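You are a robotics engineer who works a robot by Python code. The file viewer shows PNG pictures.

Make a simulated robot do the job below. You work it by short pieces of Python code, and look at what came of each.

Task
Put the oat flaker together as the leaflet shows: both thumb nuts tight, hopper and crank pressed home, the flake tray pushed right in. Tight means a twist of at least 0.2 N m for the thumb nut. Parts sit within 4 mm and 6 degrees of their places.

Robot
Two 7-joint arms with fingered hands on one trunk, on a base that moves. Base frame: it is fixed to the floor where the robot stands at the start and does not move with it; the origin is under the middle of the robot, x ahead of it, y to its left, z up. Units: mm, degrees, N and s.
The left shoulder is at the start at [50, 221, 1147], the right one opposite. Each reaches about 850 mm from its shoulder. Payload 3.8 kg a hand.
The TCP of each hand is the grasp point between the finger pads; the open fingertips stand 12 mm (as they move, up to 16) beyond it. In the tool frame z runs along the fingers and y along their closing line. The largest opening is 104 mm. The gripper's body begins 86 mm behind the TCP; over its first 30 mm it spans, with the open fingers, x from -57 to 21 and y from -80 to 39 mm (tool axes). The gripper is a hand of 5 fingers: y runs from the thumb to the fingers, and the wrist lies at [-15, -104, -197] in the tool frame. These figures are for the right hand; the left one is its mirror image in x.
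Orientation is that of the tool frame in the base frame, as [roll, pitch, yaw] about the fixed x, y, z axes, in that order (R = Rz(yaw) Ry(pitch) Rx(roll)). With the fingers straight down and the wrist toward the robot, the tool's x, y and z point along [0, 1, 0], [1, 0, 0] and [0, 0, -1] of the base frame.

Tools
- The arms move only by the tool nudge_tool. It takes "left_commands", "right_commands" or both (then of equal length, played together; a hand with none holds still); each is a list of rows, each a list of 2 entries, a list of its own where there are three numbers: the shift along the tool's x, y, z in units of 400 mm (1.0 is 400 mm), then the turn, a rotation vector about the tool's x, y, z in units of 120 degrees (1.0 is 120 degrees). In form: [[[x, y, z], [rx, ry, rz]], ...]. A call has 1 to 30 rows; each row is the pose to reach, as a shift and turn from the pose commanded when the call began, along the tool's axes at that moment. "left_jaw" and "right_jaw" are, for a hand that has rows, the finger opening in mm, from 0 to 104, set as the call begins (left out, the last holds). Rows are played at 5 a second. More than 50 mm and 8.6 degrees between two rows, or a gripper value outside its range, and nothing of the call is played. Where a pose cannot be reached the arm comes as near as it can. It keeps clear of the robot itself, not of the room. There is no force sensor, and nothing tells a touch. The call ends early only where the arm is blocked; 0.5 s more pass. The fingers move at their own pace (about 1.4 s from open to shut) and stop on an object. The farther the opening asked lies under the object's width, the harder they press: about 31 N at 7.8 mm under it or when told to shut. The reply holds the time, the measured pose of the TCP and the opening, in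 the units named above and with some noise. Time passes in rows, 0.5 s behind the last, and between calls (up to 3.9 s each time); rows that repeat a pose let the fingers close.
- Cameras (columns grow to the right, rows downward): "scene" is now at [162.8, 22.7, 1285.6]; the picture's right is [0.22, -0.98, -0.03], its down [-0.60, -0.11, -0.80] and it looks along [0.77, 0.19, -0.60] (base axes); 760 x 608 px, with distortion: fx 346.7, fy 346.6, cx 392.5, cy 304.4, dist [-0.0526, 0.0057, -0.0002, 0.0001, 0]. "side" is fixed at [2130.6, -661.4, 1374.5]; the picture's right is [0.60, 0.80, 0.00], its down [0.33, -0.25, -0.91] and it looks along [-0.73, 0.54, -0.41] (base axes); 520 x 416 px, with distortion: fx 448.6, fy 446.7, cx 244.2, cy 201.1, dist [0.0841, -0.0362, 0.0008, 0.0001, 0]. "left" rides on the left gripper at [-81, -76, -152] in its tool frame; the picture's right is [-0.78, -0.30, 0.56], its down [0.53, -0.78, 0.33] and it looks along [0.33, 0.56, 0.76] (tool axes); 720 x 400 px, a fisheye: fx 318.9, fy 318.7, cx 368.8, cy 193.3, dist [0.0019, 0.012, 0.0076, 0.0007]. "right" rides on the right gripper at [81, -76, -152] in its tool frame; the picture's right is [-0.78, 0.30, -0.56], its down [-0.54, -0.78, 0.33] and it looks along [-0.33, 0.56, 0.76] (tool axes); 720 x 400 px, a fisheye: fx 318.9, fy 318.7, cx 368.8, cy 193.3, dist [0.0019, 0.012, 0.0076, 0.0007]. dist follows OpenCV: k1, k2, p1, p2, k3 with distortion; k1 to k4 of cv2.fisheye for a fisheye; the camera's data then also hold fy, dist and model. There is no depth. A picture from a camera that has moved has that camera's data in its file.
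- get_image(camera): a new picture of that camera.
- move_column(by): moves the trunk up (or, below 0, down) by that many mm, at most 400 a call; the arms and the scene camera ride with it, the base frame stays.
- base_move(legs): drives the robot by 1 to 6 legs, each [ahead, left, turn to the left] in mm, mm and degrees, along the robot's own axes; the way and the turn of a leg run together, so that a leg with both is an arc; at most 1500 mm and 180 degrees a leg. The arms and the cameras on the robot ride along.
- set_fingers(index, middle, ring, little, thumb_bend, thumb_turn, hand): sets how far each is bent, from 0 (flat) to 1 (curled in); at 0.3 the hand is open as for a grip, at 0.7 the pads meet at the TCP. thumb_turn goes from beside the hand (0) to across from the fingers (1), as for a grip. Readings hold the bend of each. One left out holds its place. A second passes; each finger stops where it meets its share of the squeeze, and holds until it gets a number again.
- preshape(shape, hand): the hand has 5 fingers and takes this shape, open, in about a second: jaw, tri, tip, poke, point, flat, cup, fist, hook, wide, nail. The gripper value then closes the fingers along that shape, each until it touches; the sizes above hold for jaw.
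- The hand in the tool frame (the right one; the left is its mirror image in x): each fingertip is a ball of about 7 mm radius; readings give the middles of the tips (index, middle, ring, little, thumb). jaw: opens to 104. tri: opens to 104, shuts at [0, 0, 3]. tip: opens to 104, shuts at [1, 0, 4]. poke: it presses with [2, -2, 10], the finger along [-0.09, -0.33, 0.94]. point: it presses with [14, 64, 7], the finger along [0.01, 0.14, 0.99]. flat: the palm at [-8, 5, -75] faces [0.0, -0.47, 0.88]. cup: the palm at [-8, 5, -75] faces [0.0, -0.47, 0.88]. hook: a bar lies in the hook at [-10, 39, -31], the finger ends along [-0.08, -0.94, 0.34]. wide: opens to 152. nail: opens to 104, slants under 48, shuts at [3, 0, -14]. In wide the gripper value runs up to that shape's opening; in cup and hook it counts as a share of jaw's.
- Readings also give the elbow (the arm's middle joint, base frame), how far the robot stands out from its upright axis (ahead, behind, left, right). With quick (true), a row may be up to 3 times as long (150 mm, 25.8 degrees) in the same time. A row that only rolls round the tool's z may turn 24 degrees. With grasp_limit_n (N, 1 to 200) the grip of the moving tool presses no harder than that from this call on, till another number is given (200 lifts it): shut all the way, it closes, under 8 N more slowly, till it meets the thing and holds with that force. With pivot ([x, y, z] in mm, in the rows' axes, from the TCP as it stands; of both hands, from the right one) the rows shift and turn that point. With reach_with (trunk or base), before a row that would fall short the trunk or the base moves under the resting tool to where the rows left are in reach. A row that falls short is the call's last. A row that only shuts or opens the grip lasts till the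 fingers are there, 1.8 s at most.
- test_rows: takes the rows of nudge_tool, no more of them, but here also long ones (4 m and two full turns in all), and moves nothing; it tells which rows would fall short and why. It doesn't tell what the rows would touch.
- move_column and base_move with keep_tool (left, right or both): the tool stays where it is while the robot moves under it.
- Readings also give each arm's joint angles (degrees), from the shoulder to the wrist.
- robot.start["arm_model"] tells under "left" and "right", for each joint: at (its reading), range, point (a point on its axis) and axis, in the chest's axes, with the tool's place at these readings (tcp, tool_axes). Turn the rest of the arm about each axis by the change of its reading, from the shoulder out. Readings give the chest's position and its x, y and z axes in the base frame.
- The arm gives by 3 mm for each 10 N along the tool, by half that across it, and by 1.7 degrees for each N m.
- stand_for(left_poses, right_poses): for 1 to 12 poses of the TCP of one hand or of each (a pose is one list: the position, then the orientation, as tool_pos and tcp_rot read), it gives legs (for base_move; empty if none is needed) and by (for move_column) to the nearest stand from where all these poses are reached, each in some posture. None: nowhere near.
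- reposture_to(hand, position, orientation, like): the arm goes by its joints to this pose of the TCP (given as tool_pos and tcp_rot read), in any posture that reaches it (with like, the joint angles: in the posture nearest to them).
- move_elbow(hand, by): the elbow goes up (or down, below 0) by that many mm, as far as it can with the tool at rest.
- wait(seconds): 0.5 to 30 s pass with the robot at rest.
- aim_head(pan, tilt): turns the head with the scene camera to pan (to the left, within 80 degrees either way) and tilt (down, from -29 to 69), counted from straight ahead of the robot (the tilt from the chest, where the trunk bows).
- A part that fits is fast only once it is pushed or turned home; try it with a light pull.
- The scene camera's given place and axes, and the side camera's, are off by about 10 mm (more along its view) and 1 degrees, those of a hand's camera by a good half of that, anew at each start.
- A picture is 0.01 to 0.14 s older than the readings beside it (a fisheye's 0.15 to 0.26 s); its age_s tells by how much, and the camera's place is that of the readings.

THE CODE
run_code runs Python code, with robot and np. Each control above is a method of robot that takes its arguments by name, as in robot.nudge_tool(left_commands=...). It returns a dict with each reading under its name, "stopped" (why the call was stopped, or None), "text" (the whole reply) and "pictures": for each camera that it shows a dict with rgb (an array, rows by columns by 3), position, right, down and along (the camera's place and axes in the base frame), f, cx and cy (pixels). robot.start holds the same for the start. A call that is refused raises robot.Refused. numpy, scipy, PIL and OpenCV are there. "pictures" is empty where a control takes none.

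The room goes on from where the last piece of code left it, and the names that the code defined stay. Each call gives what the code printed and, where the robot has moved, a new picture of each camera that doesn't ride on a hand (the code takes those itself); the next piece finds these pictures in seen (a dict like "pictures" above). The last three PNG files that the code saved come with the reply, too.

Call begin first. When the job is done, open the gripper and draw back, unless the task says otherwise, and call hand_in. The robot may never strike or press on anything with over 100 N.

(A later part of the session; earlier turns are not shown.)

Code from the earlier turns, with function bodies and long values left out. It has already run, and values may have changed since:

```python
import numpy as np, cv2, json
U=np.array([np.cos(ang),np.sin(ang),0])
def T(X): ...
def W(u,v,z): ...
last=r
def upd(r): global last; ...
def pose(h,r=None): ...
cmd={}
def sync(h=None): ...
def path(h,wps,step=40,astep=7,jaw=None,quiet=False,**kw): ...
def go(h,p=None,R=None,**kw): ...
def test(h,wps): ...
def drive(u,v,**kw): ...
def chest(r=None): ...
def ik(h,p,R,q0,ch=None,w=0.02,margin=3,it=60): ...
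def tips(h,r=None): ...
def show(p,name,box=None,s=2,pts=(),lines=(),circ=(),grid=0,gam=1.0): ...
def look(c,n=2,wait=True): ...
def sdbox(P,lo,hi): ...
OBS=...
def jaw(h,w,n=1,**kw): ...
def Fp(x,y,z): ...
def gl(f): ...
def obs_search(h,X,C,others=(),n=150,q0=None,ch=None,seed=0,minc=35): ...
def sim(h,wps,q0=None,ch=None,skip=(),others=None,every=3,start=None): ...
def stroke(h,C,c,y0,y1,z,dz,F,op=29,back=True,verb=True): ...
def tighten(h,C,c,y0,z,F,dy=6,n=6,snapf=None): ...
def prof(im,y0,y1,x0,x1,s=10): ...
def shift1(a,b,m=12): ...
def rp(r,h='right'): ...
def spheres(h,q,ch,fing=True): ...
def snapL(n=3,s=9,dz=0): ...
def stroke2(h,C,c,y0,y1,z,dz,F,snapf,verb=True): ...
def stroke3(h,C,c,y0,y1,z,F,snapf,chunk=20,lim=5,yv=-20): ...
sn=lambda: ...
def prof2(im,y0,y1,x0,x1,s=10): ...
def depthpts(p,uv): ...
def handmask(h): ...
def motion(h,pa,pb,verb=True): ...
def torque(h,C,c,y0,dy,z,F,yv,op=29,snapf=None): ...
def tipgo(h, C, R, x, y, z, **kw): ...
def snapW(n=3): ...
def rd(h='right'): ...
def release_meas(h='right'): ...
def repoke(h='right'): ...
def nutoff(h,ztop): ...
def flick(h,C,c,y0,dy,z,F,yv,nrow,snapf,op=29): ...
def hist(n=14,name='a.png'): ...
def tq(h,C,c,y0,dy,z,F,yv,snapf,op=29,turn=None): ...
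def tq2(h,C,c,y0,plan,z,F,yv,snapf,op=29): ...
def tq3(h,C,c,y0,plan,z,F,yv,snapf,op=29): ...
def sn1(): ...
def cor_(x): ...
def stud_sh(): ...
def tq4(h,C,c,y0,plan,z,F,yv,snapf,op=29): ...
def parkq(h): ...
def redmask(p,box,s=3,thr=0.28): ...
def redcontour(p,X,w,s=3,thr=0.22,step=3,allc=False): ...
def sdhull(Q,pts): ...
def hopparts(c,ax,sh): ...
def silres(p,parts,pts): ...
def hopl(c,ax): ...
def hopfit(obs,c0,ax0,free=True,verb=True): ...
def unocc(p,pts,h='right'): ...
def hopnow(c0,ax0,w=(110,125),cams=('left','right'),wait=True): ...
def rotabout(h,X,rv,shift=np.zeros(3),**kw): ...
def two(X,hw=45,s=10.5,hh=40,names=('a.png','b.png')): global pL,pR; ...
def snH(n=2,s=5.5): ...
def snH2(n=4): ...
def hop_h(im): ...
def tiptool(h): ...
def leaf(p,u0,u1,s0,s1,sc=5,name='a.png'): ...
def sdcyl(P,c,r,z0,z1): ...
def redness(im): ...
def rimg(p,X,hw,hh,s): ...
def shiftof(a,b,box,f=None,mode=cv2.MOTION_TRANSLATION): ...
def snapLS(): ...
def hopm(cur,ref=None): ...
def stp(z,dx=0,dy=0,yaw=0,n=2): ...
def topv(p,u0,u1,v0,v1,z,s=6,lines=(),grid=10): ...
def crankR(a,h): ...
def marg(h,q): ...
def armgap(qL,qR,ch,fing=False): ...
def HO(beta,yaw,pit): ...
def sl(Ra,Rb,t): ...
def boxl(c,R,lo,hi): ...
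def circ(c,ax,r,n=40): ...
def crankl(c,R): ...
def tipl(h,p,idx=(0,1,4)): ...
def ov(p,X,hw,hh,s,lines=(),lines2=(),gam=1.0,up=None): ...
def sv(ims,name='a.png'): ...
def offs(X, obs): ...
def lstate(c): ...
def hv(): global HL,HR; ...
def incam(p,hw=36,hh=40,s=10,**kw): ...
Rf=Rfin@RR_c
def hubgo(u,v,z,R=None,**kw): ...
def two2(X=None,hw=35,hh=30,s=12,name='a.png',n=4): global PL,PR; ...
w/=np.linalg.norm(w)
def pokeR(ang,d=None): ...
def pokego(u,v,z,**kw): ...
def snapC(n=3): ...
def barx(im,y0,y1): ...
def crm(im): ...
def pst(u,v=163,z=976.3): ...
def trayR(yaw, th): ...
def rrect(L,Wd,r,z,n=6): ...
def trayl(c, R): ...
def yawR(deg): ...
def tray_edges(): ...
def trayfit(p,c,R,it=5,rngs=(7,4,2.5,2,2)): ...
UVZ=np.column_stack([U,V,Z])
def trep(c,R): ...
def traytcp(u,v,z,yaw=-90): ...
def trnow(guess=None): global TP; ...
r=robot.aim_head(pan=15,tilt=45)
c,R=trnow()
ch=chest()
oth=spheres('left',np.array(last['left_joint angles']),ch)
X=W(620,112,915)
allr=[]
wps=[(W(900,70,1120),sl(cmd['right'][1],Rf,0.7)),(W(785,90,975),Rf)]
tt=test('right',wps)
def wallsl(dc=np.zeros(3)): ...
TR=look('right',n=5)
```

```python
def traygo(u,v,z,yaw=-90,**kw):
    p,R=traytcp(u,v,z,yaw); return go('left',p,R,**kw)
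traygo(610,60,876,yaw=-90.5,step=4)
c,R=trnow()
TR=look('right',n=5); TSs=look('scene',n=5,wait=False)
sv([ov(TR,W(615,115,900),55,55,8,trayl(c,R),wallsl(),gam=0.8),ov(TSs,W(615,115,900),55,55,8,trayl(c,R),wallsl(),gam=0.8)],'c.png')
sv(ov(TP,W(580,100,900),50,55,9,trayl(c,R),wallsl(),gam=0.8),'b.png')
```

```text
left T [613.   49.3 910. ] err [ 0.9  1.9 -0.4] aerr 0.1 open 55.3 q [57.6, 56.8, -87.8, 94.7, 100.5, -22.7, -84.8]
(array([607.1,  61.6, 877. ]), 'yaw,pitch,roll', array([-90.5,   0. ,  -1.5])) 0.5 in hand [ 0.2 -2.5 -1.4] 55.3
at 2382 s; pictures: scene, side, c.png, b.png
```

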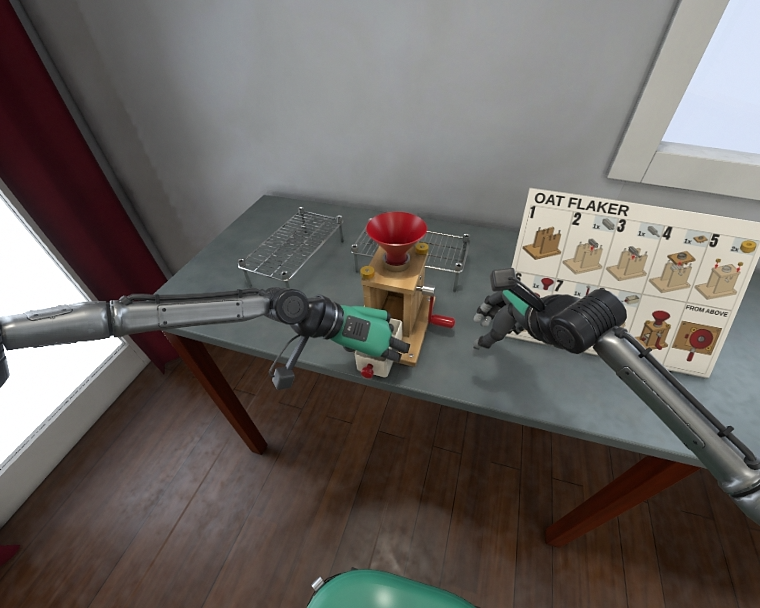

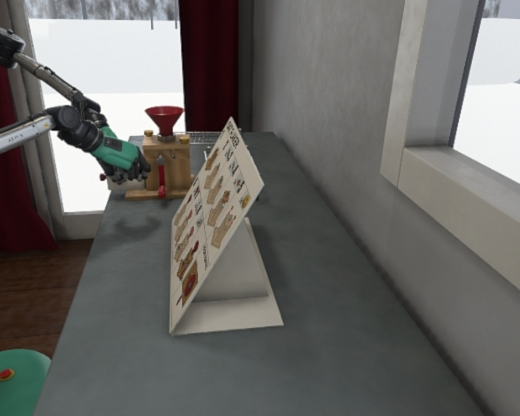

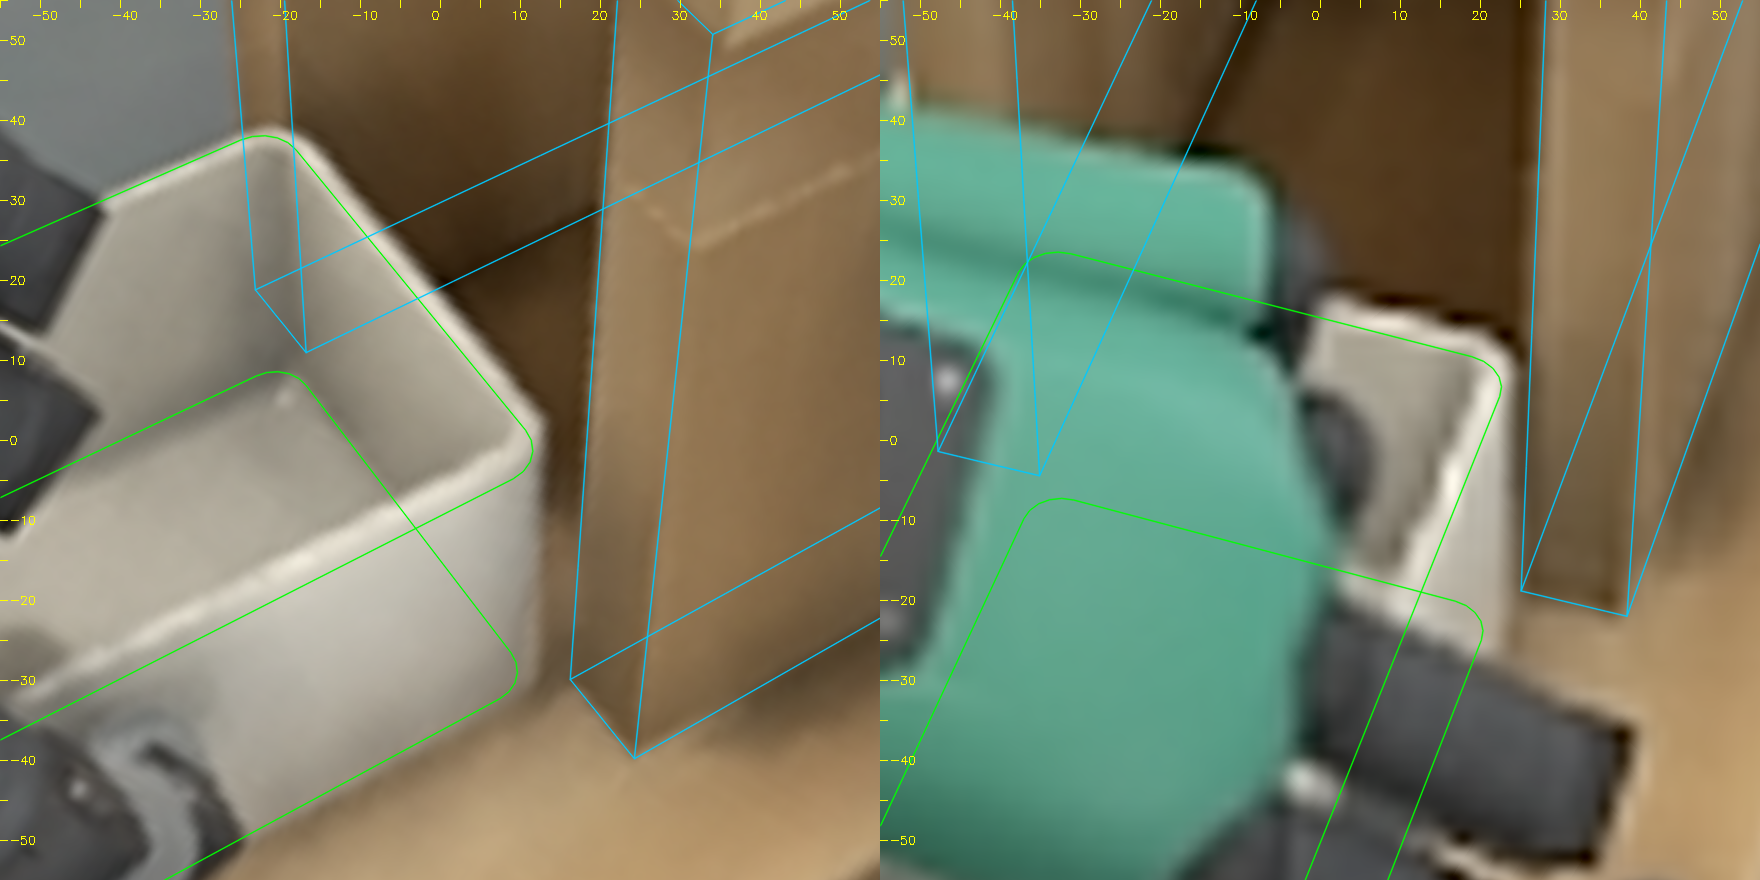

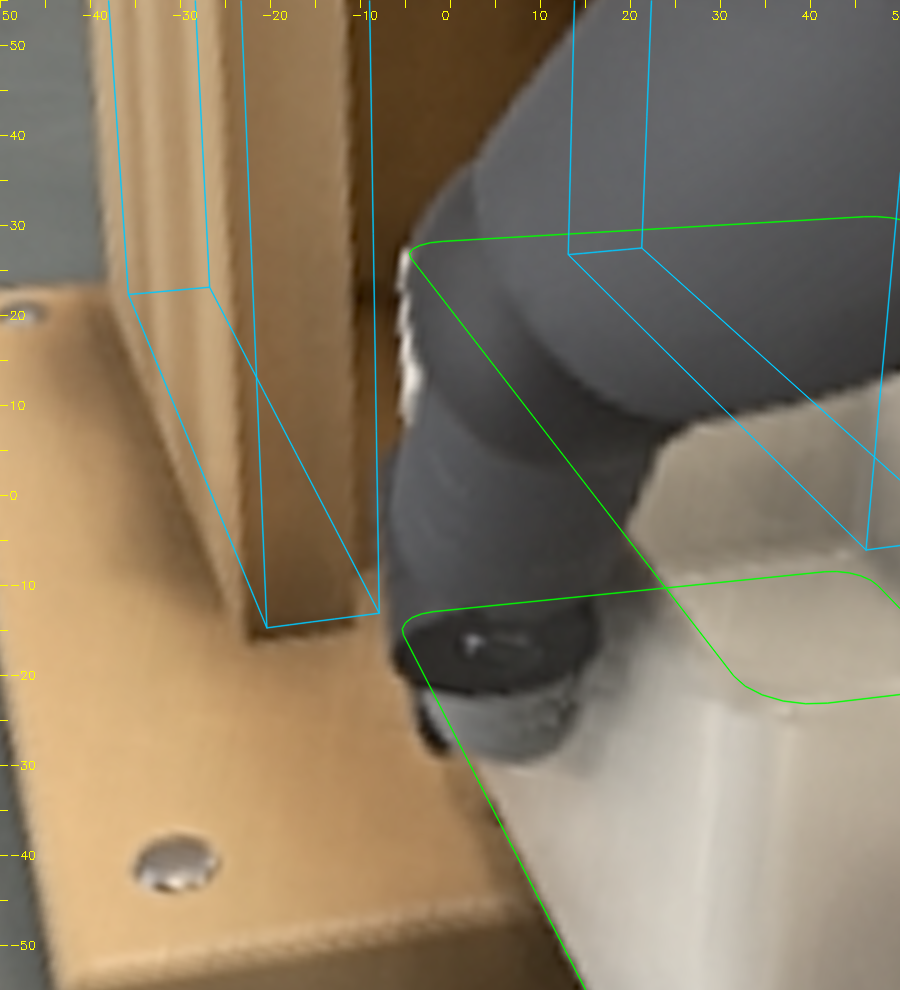

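```python
traygo(609.5,73,876.5,yaw=-90.3,step=3)
c,R=trnow()
TR=look('right',n=5)
sv([ov(TR,W(615,115,905),55,55,8,trayl(c,R),wallsl(),gam=0.8),ov(TP,W(580,100,905),55,55,8,trayl(c,R),wallsl(-2.3*U),gam=0.8)],'c.png')
```

```text
left T [610.5  55.7 911.9] err [-4.1 -2.9  1. ] aerr 0.5 open 54.4 q [58.8, 55.6, -88.3, 92.4, 103.6, -24.0, -87.5]
(array([606.3,  65.6, 877.2]), 'yaw,pitch,roll', array([-92.3,  -0.1,  -1.7])) 0.37 in hand [-2.9 -1.  -1.4] 54.8
at 2384 s; pictures: scene, side, c.png
```

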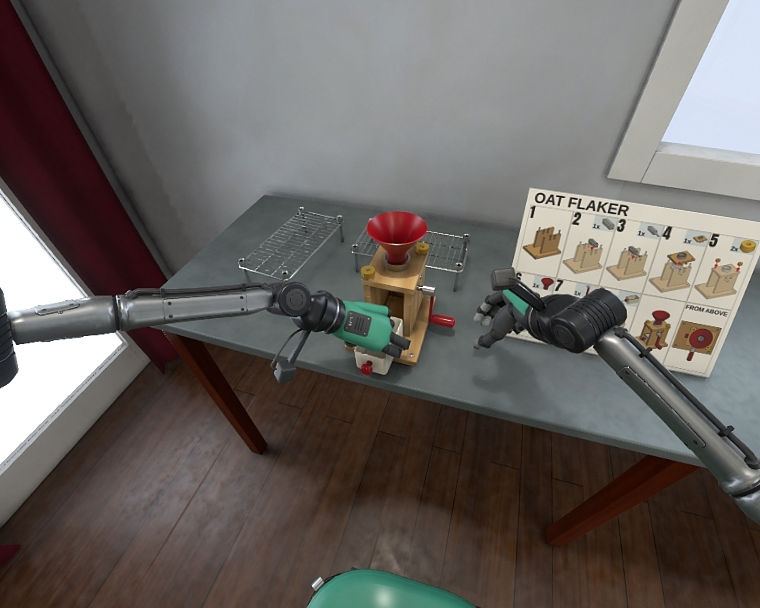

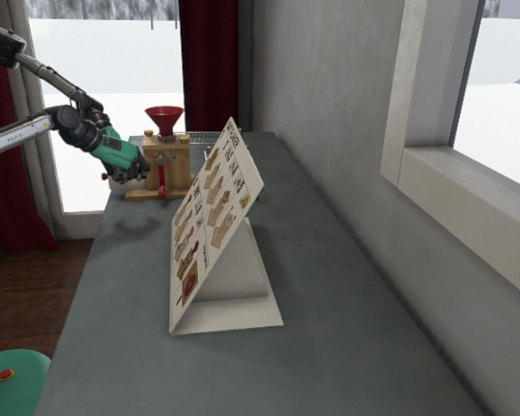

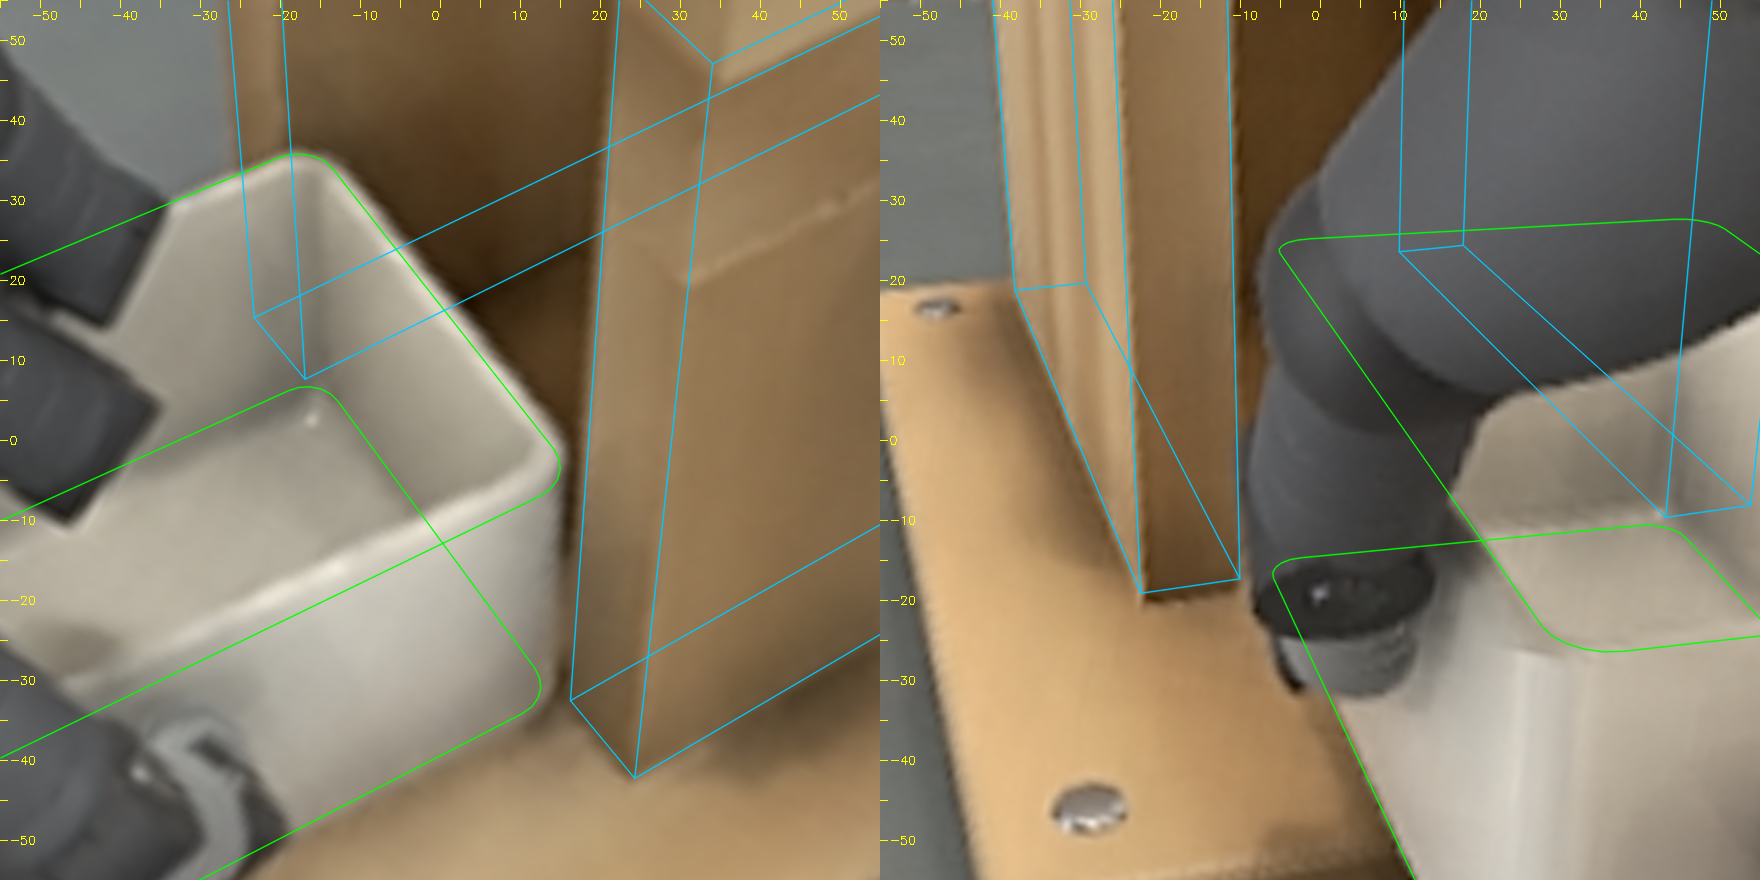

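```python
traygo(609.5,61,877,yaw=-90.3,step=4)
c,R=trnow()
pl,Rl=pose('left'); trc=(c-pl)@Rl; trR=Rl.T@R
traygo(605.3,61,878,yaw=-90,step=4)
c,R=trnow()
TR=look('right',n=5)
sv([ov(TR,W(615,115,905),55,55,8,trayl(c,R),wallsl(),gam=0.8),ov(TP,W(580,100,905),55,55,8,trayl(c,R),wallsl(-2.3*U),gam=0.8)],'c.png')
```

```text
left T [613.9  49.  911.1] err [ 1.4  0.1 -0.3] aerr 0.1 open 54.0 q [58.9, 57.0, -89.2, 95.0, 100.8, -22.2, -84.6]
(array([608.4,  61.3, 878.5]), 'yaw,pitch,roll', array([-91.7,  -0.2,  -1.3])) 0.4 in hand [ 0.2 -1.8 -2. ] 54.0
left T [609.9  50.3 911. ] err [0.4 1.1 0.3] aerr 0.2 open 54.1 q [58.1, 57.4, -88.6, 94.8, 101.9, -21.3, -84.5]
(array([606.1,  63.5, 877.2]), 'yaw,pitch,roll', array([-90.5,   0.1,  -1. ])) 0.44 in hand [0.5 1.2 1.3] 54.1
at 2387 s; pictures: scene, side, c.png
```

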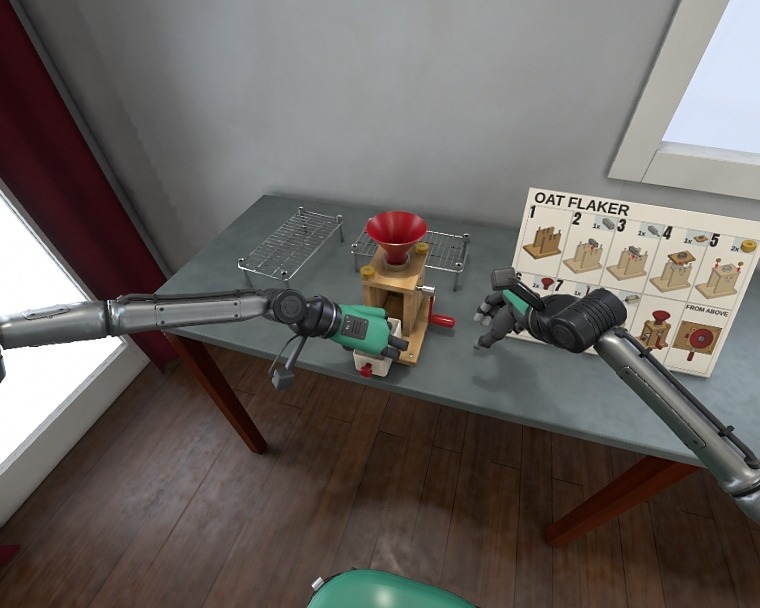

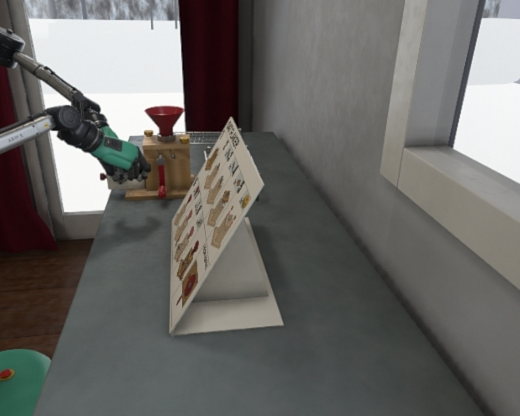

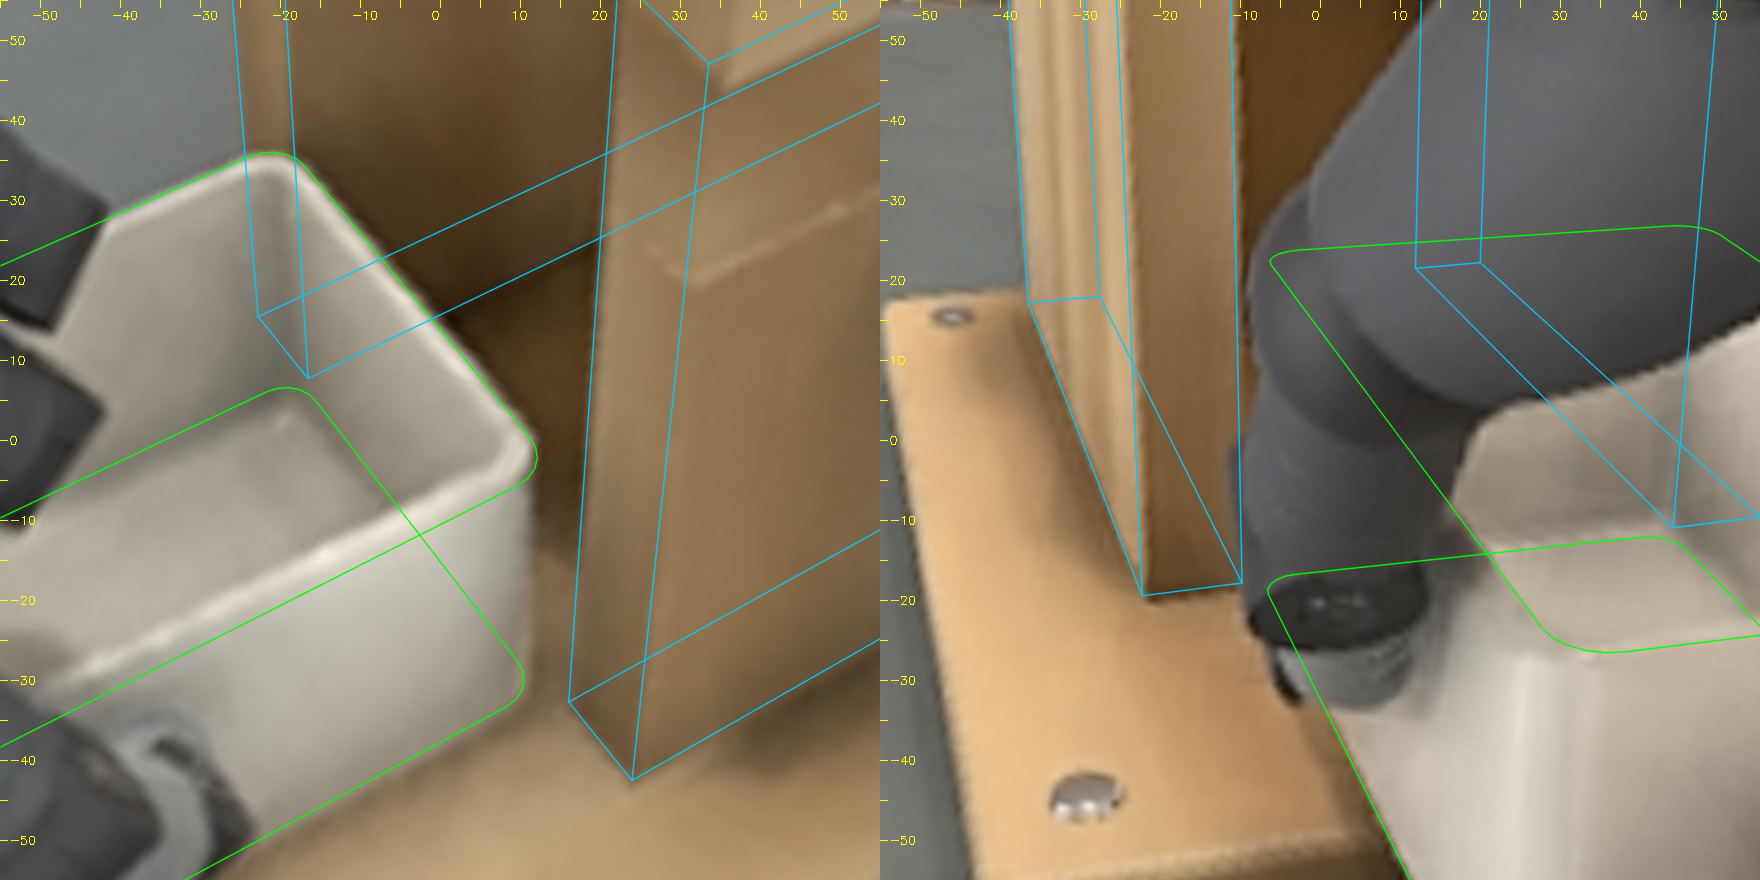

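```python
import inspect
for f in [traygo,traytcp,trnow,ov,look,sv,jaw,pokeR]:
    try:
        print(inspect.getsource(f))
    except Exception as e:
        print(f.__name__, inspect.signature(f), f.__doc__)
print(trc,trR)
print(pose('left'),pose('right'))
```

```text
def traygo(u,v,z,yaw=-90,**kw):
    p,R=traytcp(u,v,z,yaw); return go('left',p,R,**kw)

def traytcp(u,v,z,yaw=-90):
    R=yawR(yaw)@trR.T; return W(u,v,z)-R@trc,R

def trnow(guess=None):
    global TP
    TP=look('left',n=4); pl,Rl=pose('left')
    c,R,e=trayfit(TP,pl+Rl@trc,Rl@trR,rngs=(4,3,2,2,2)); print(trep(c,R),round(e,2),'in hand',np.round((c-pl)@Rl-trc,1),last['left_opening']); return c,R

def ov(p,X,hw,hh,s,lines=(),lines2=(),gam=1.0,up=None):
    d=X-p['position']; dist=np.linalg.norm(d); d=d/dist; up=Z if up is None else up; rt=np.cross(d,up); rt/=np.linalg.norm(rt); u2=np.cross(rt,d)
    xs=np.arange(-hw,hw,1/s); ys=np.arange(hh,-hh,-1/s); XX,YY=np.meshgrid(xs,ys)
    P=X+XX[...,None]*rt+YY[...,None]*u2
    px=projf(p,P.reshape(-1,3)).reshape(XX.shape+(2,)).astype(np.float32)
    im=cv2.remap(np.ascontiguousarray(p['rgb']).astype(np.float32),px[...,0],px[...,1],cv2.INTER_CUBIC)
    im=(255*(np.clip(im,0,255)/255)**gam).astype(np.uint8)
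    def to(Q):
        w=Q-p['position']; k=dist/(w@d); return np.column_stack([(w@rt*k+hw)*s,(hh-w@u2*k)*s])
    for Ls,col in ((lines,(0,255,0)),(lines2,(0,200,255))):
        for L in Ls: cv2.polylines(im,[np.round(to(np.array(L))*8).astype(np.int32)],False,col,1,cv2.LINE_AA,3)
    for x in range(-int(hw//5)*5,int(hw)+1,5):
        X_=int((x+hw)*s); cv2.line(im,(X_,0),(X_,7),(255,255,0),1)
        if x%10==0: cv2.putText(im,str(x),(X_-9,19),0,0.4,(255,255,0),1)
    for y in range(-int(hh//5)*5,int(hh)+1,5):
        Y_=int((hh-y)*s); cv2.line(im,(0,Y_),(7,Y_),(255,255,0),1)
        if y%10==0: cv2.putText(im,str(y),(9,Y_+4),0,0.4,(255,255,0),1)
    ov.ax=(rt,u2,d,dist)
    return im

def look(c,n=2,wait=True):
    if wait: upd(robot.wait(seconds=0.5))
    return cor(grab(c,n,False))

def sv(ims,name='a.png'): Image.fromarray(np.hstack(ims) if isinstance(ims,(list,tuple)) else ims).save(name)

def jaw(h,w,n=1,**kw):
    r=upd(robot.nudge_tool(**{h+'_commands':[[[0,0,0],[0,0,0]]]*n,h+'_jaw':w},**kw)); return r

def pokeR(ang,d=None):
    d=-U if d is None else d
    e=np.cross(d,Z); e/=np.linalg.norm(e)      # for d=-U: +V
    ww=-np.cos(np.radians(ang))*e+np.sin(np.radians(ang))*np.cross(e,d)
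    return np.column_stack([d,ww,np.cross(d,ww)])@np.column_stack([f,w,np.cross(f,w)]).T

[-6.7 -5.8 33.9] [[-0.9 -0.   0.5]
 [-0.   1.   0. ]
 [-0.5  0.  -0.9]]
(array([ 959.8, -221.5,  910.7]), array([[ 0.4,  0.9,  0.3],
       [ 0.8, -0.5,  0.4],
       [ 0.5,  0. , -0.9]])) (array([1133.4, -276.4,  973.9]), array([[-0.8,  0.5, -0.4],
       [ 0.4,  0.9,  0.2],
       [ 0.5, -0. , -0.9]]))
at 2387 s; pictures: none, as the robot has not moved
```

```python
c,R=trnow()
traygo(605.3,67,878,step=2)
c,R=trnow()
PR=look('right',n=3)
a=ov(TP,W(608,125,900),70,60,5,trayl(c,R),wallsl(-2.3*U))
b=ov(PR,W(608,120,900),70,60,5)
sv([a,b])
```

```text
(array([605.9,  63.4, 877.4]), 'yaw,pitch,roll', array([-90.4,   0.3,  -1.2])) 0.51 in hand [0.6 0.9 1.1] 54.1
left T [609.2  56.3 911.2] err [-0.3  1.4  0.5] aerr 0.3 open 55.0 q [57.9, 56.6, -87.9, 93.4, 102.9, -22.1, -85.7]
(array([604.8,  68.2, 877.7]), 'yaw,pitch,roll', array([-90. ,  -0. ,  -0.6])) 0.51 in hand [-0.3  0.5  0.7] 55.0
at 2390 s; pictures: scene, side, a.png
```

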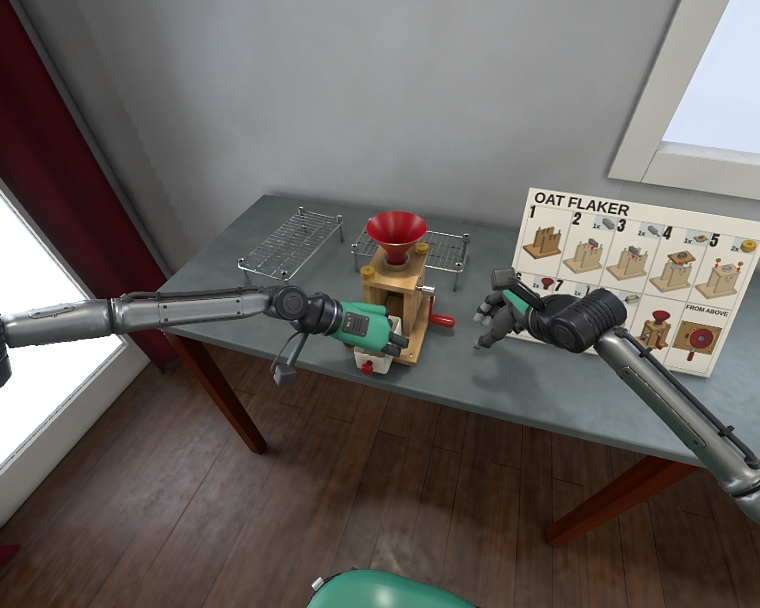

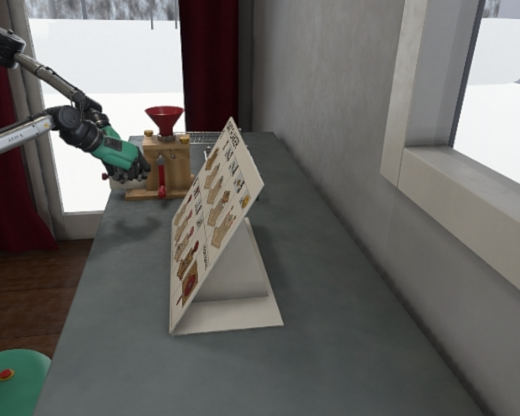

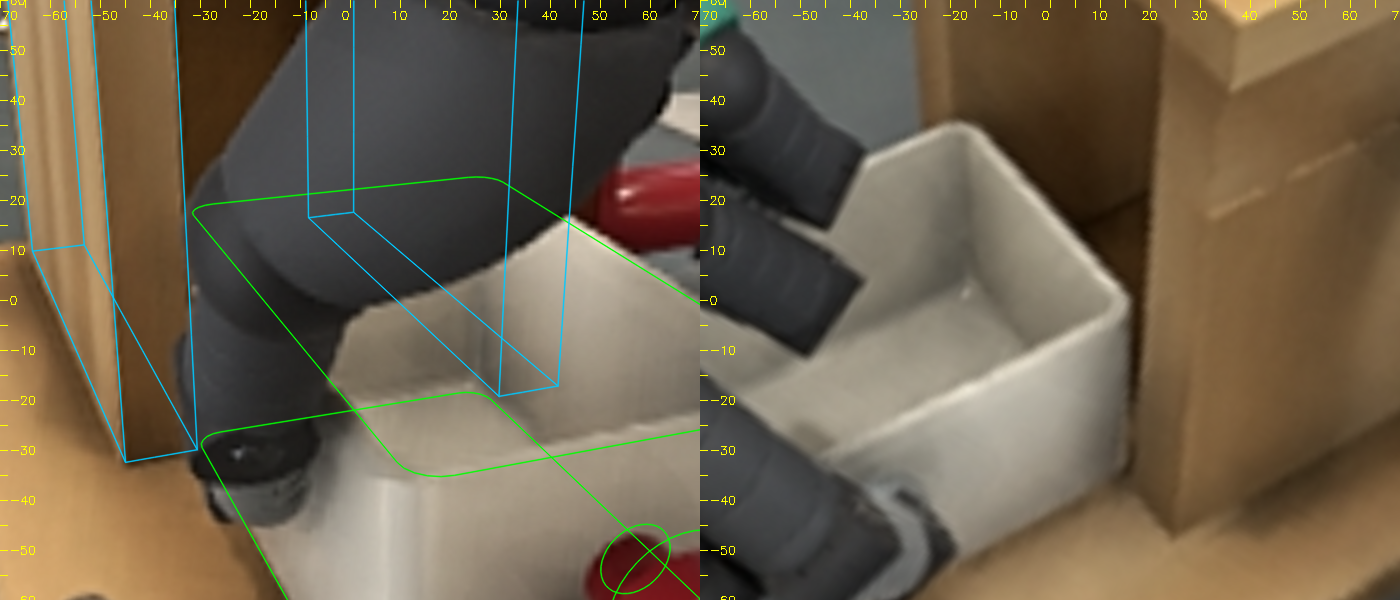

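```python
traygo(605.3,73,878,step=2)
c,R=trnow()
PR=look('right',n=3)
a=ov(TP,W(608,100,900),70,60,5,trayl(c,R),wallsl(-2.3*U))
b=ov(PR,W(608,120,900),70,60,5)
sv([a,b])
```

```text
left T [609.3  63.  911.5] err [0.2 2.  0.8] aerr 0.3 open 55.0 q [57.9, 55.4, -87.1, 91.7, 103.8, -22.9, -86.7]
(array([605. ,  75.9, 877.4]), 'yaw,pitch,roll', array([-89.5,  -0.1,  -0. ])) 0.59 in hand [0.1 0.4 1.8] 55.0
at 2392 s; pictures: scene, side, a.png
```

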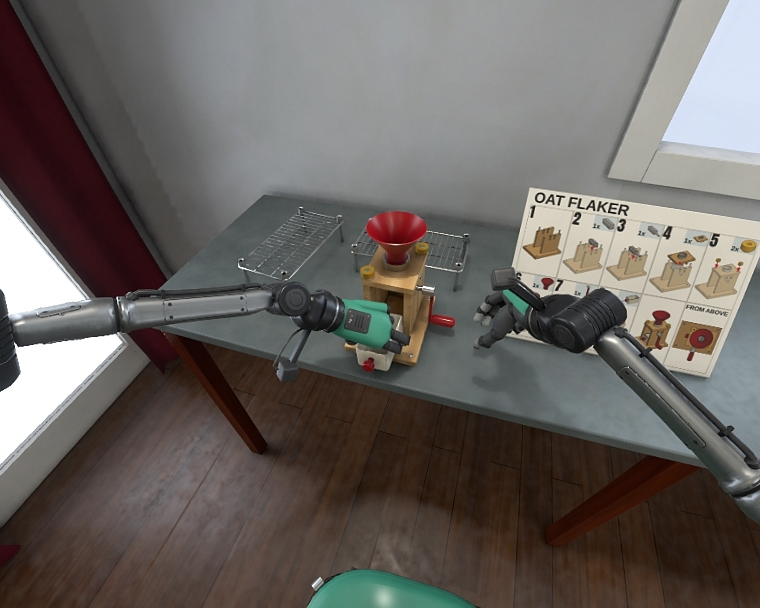

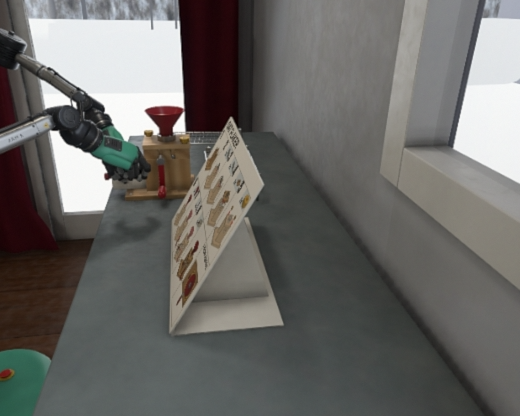

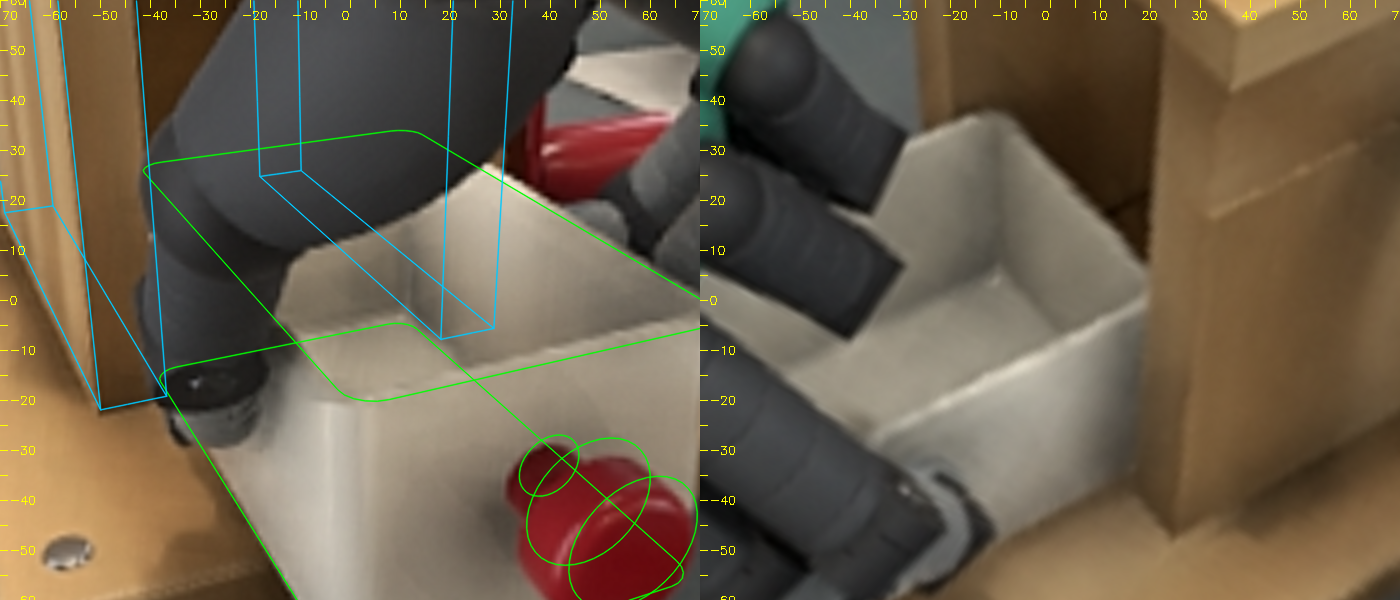

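```python
traygo(605.3,84,878,step=3)
c,R=trnow()
PR=look('right',n=3)
a=ov(TP,W(608,100,900),70,60,5,trayl(c,R),wallsl(-2.3*U))
b=ov(PR,W(608,100,930),90,80,3.75)
sv([a,b])
print([np.round(T(t),0) for t in tips('left')])
```

```text
left T [609.3  73.2 911.9] err [-0.2  1.3  1.2] aerr 0.3 open 55.0 q [57.6, 53.8, -85.8, 89.0, 105.3, -24.2, -88.7]
(array([606.9,  87. , 877.3]), 'yaw,pitch,roll', array([-90.1,  -0.2,  -0.1])) 0.41 in hand [0.7 2.5 2.9] 55.0
[array([642.,  69., 906.]), array([641.,  83., 914.]), array([603.,  60., 981.]), array([601.,  68., 991.]), array([569.,  74., 907.])]
at 2394 s; pictures: scene, side, a.png
```

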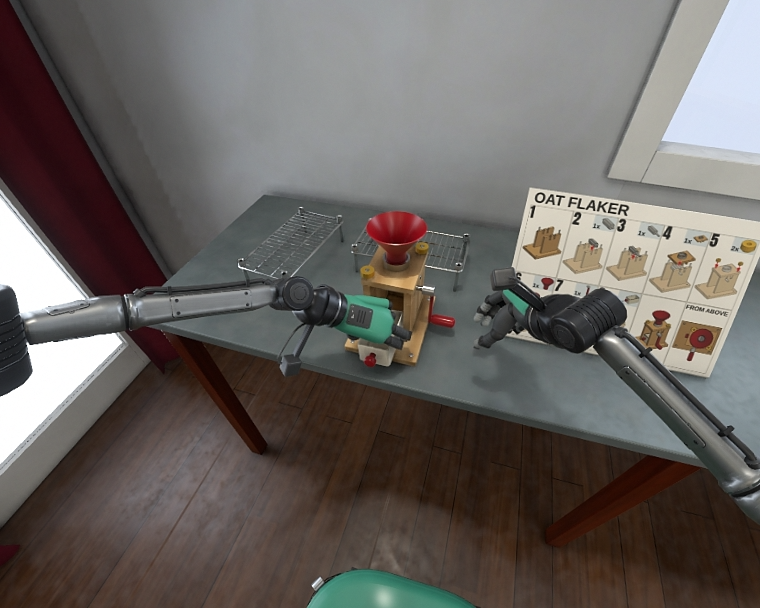

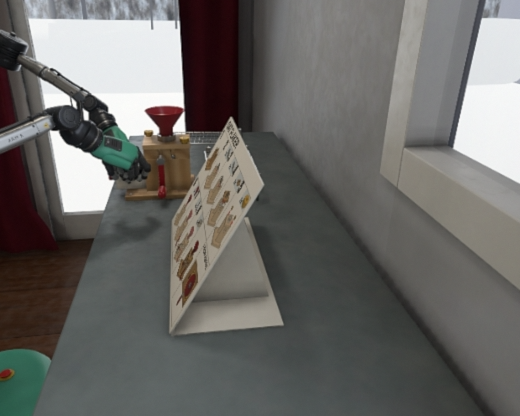

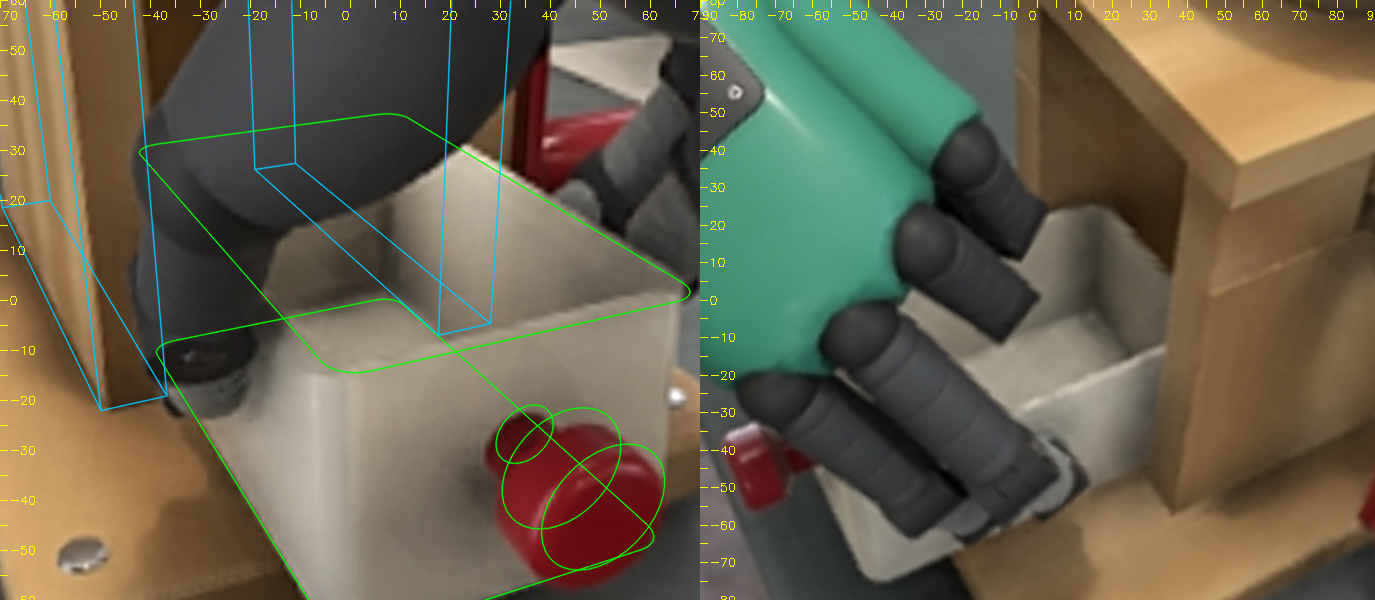

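```python
traygo(605.3,89,878,step=3)
traygo(605.3,89,876,step=1)
c,R=trnow()
jaw('left',66,3)
upd(robot.wait(seconds=0.8))
jaw('left',80,3)
print(last['left_opening'])
TP=look('left',n=4)
c2,R2,e=trayfit(TP,c,R,rngs=(4,3,2,2,2)); print(trep(c2,R2),e)
PR=look('right',n=3)
a=ov(TP,W(608,100,900),70,60,5,trayl(c2,R2),wallsl(-2.3*U))
b=ov(PR,W(608,100,930),90,80,3.75)
sv([a,b])
print([np.round(T(t),0) for t in tips('left')])
```

```text
left T [609.5  79.5 911.8] err [0.6 2.4 1.1] aerr 0.3 open 54.5 q [57.6, 53.1, -85.3, 87.9, 105.9, -24.8, -89.3]
left T [610.9  78.4 910.8] err [1.3 0.7 2.1] aerr 0.2 open 54.6 q [57.4, 53.0, -85.1, 87.7, 106.0, -24.7, -89.6]
(array([607.8,  91.5, 877.1]), 'yaw,pitch,roll', array([-91.8,  -0.3,   0.4])) 0.39 in hand [0.7 1.6 1.6] 55.8
80.0
(array([606.9,  91.5, 876.7]), 'yaw,pitch,roll', array([-91.4,  -0.3,  -0.8])) 0.31086793349649966
[array([658.,  73., 904.]), array([657.,  89., 913.]), array([602.,  71., 971.]), array([600.,  78., 982.]), array([563.,  79., 904.])]
at 2400 s; pictures: scene, side, a.png
```

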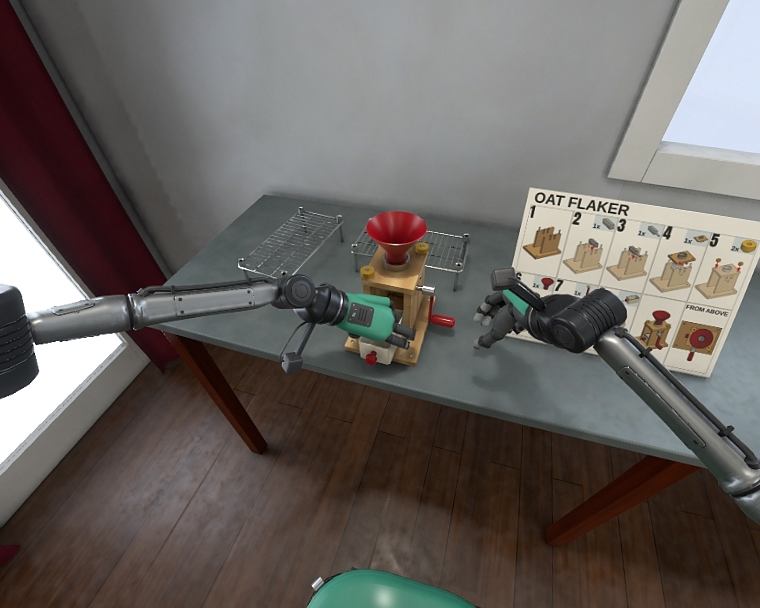

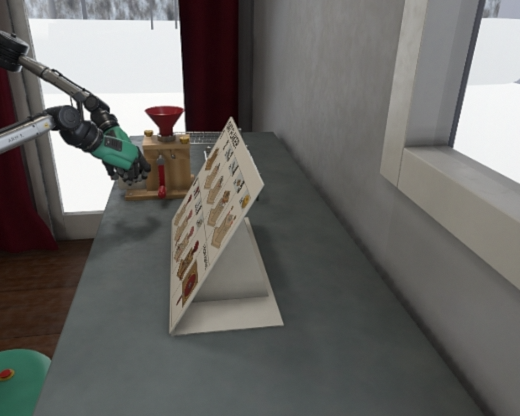

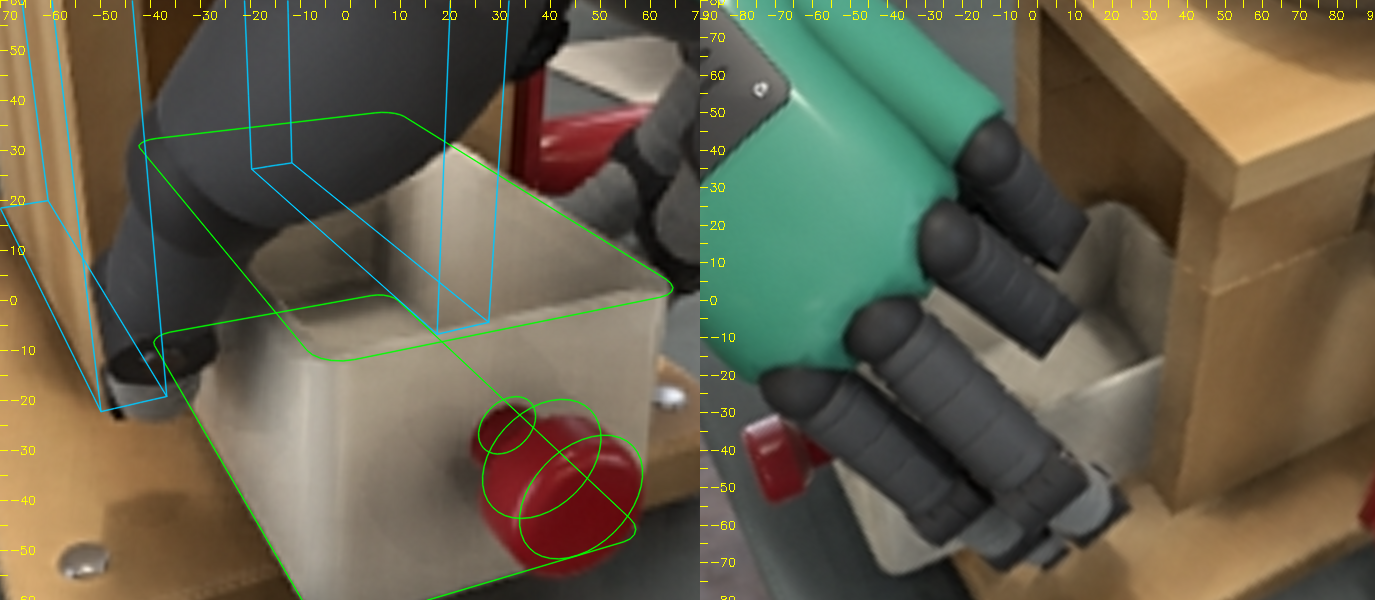

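```python
p,R=cmd['left']
go('left',p-R[:,2]*60,R,step=8)
go('left',W(609,5,990),R,step=15)
TP=look('left',n=4)
c3,R3,e=trayfit(TP,c2,R2,rngs=(4,3,2,2,2)); print(trep(c3,R3),e)
PR=look('right',n=3)
a=ov(TP,W(608,100,900),90,80,3.75,trayl(c3,R3),wallsl(-2.3*U))
b=ov(PR,W(608,100,910),90,80,3.75)
sv([a,b])
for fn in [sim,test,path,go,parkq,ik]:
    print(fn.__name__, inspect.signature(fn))
print(f,w)
```

```text
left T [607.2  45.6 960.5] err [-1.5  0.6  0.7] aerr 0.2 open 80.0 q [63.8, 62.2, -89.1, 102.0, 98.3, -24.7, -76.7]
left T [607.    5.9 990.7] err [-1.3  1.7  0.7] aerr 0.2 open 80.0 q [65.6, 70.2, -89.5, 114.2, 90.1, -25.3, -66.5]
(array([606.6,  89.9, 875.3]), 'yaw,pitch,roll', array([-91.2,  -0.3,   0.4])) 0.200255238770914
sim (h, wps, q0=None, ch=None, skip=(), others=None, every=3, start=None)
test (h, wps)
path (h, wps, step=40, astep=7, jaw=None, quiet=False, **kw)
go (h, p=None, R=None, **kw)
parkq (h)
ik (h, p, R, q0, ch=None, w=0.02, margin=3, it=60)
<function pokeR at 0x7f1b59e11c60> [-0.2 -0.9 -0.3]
at 2404 s; pictures: scene, side, a.png
```

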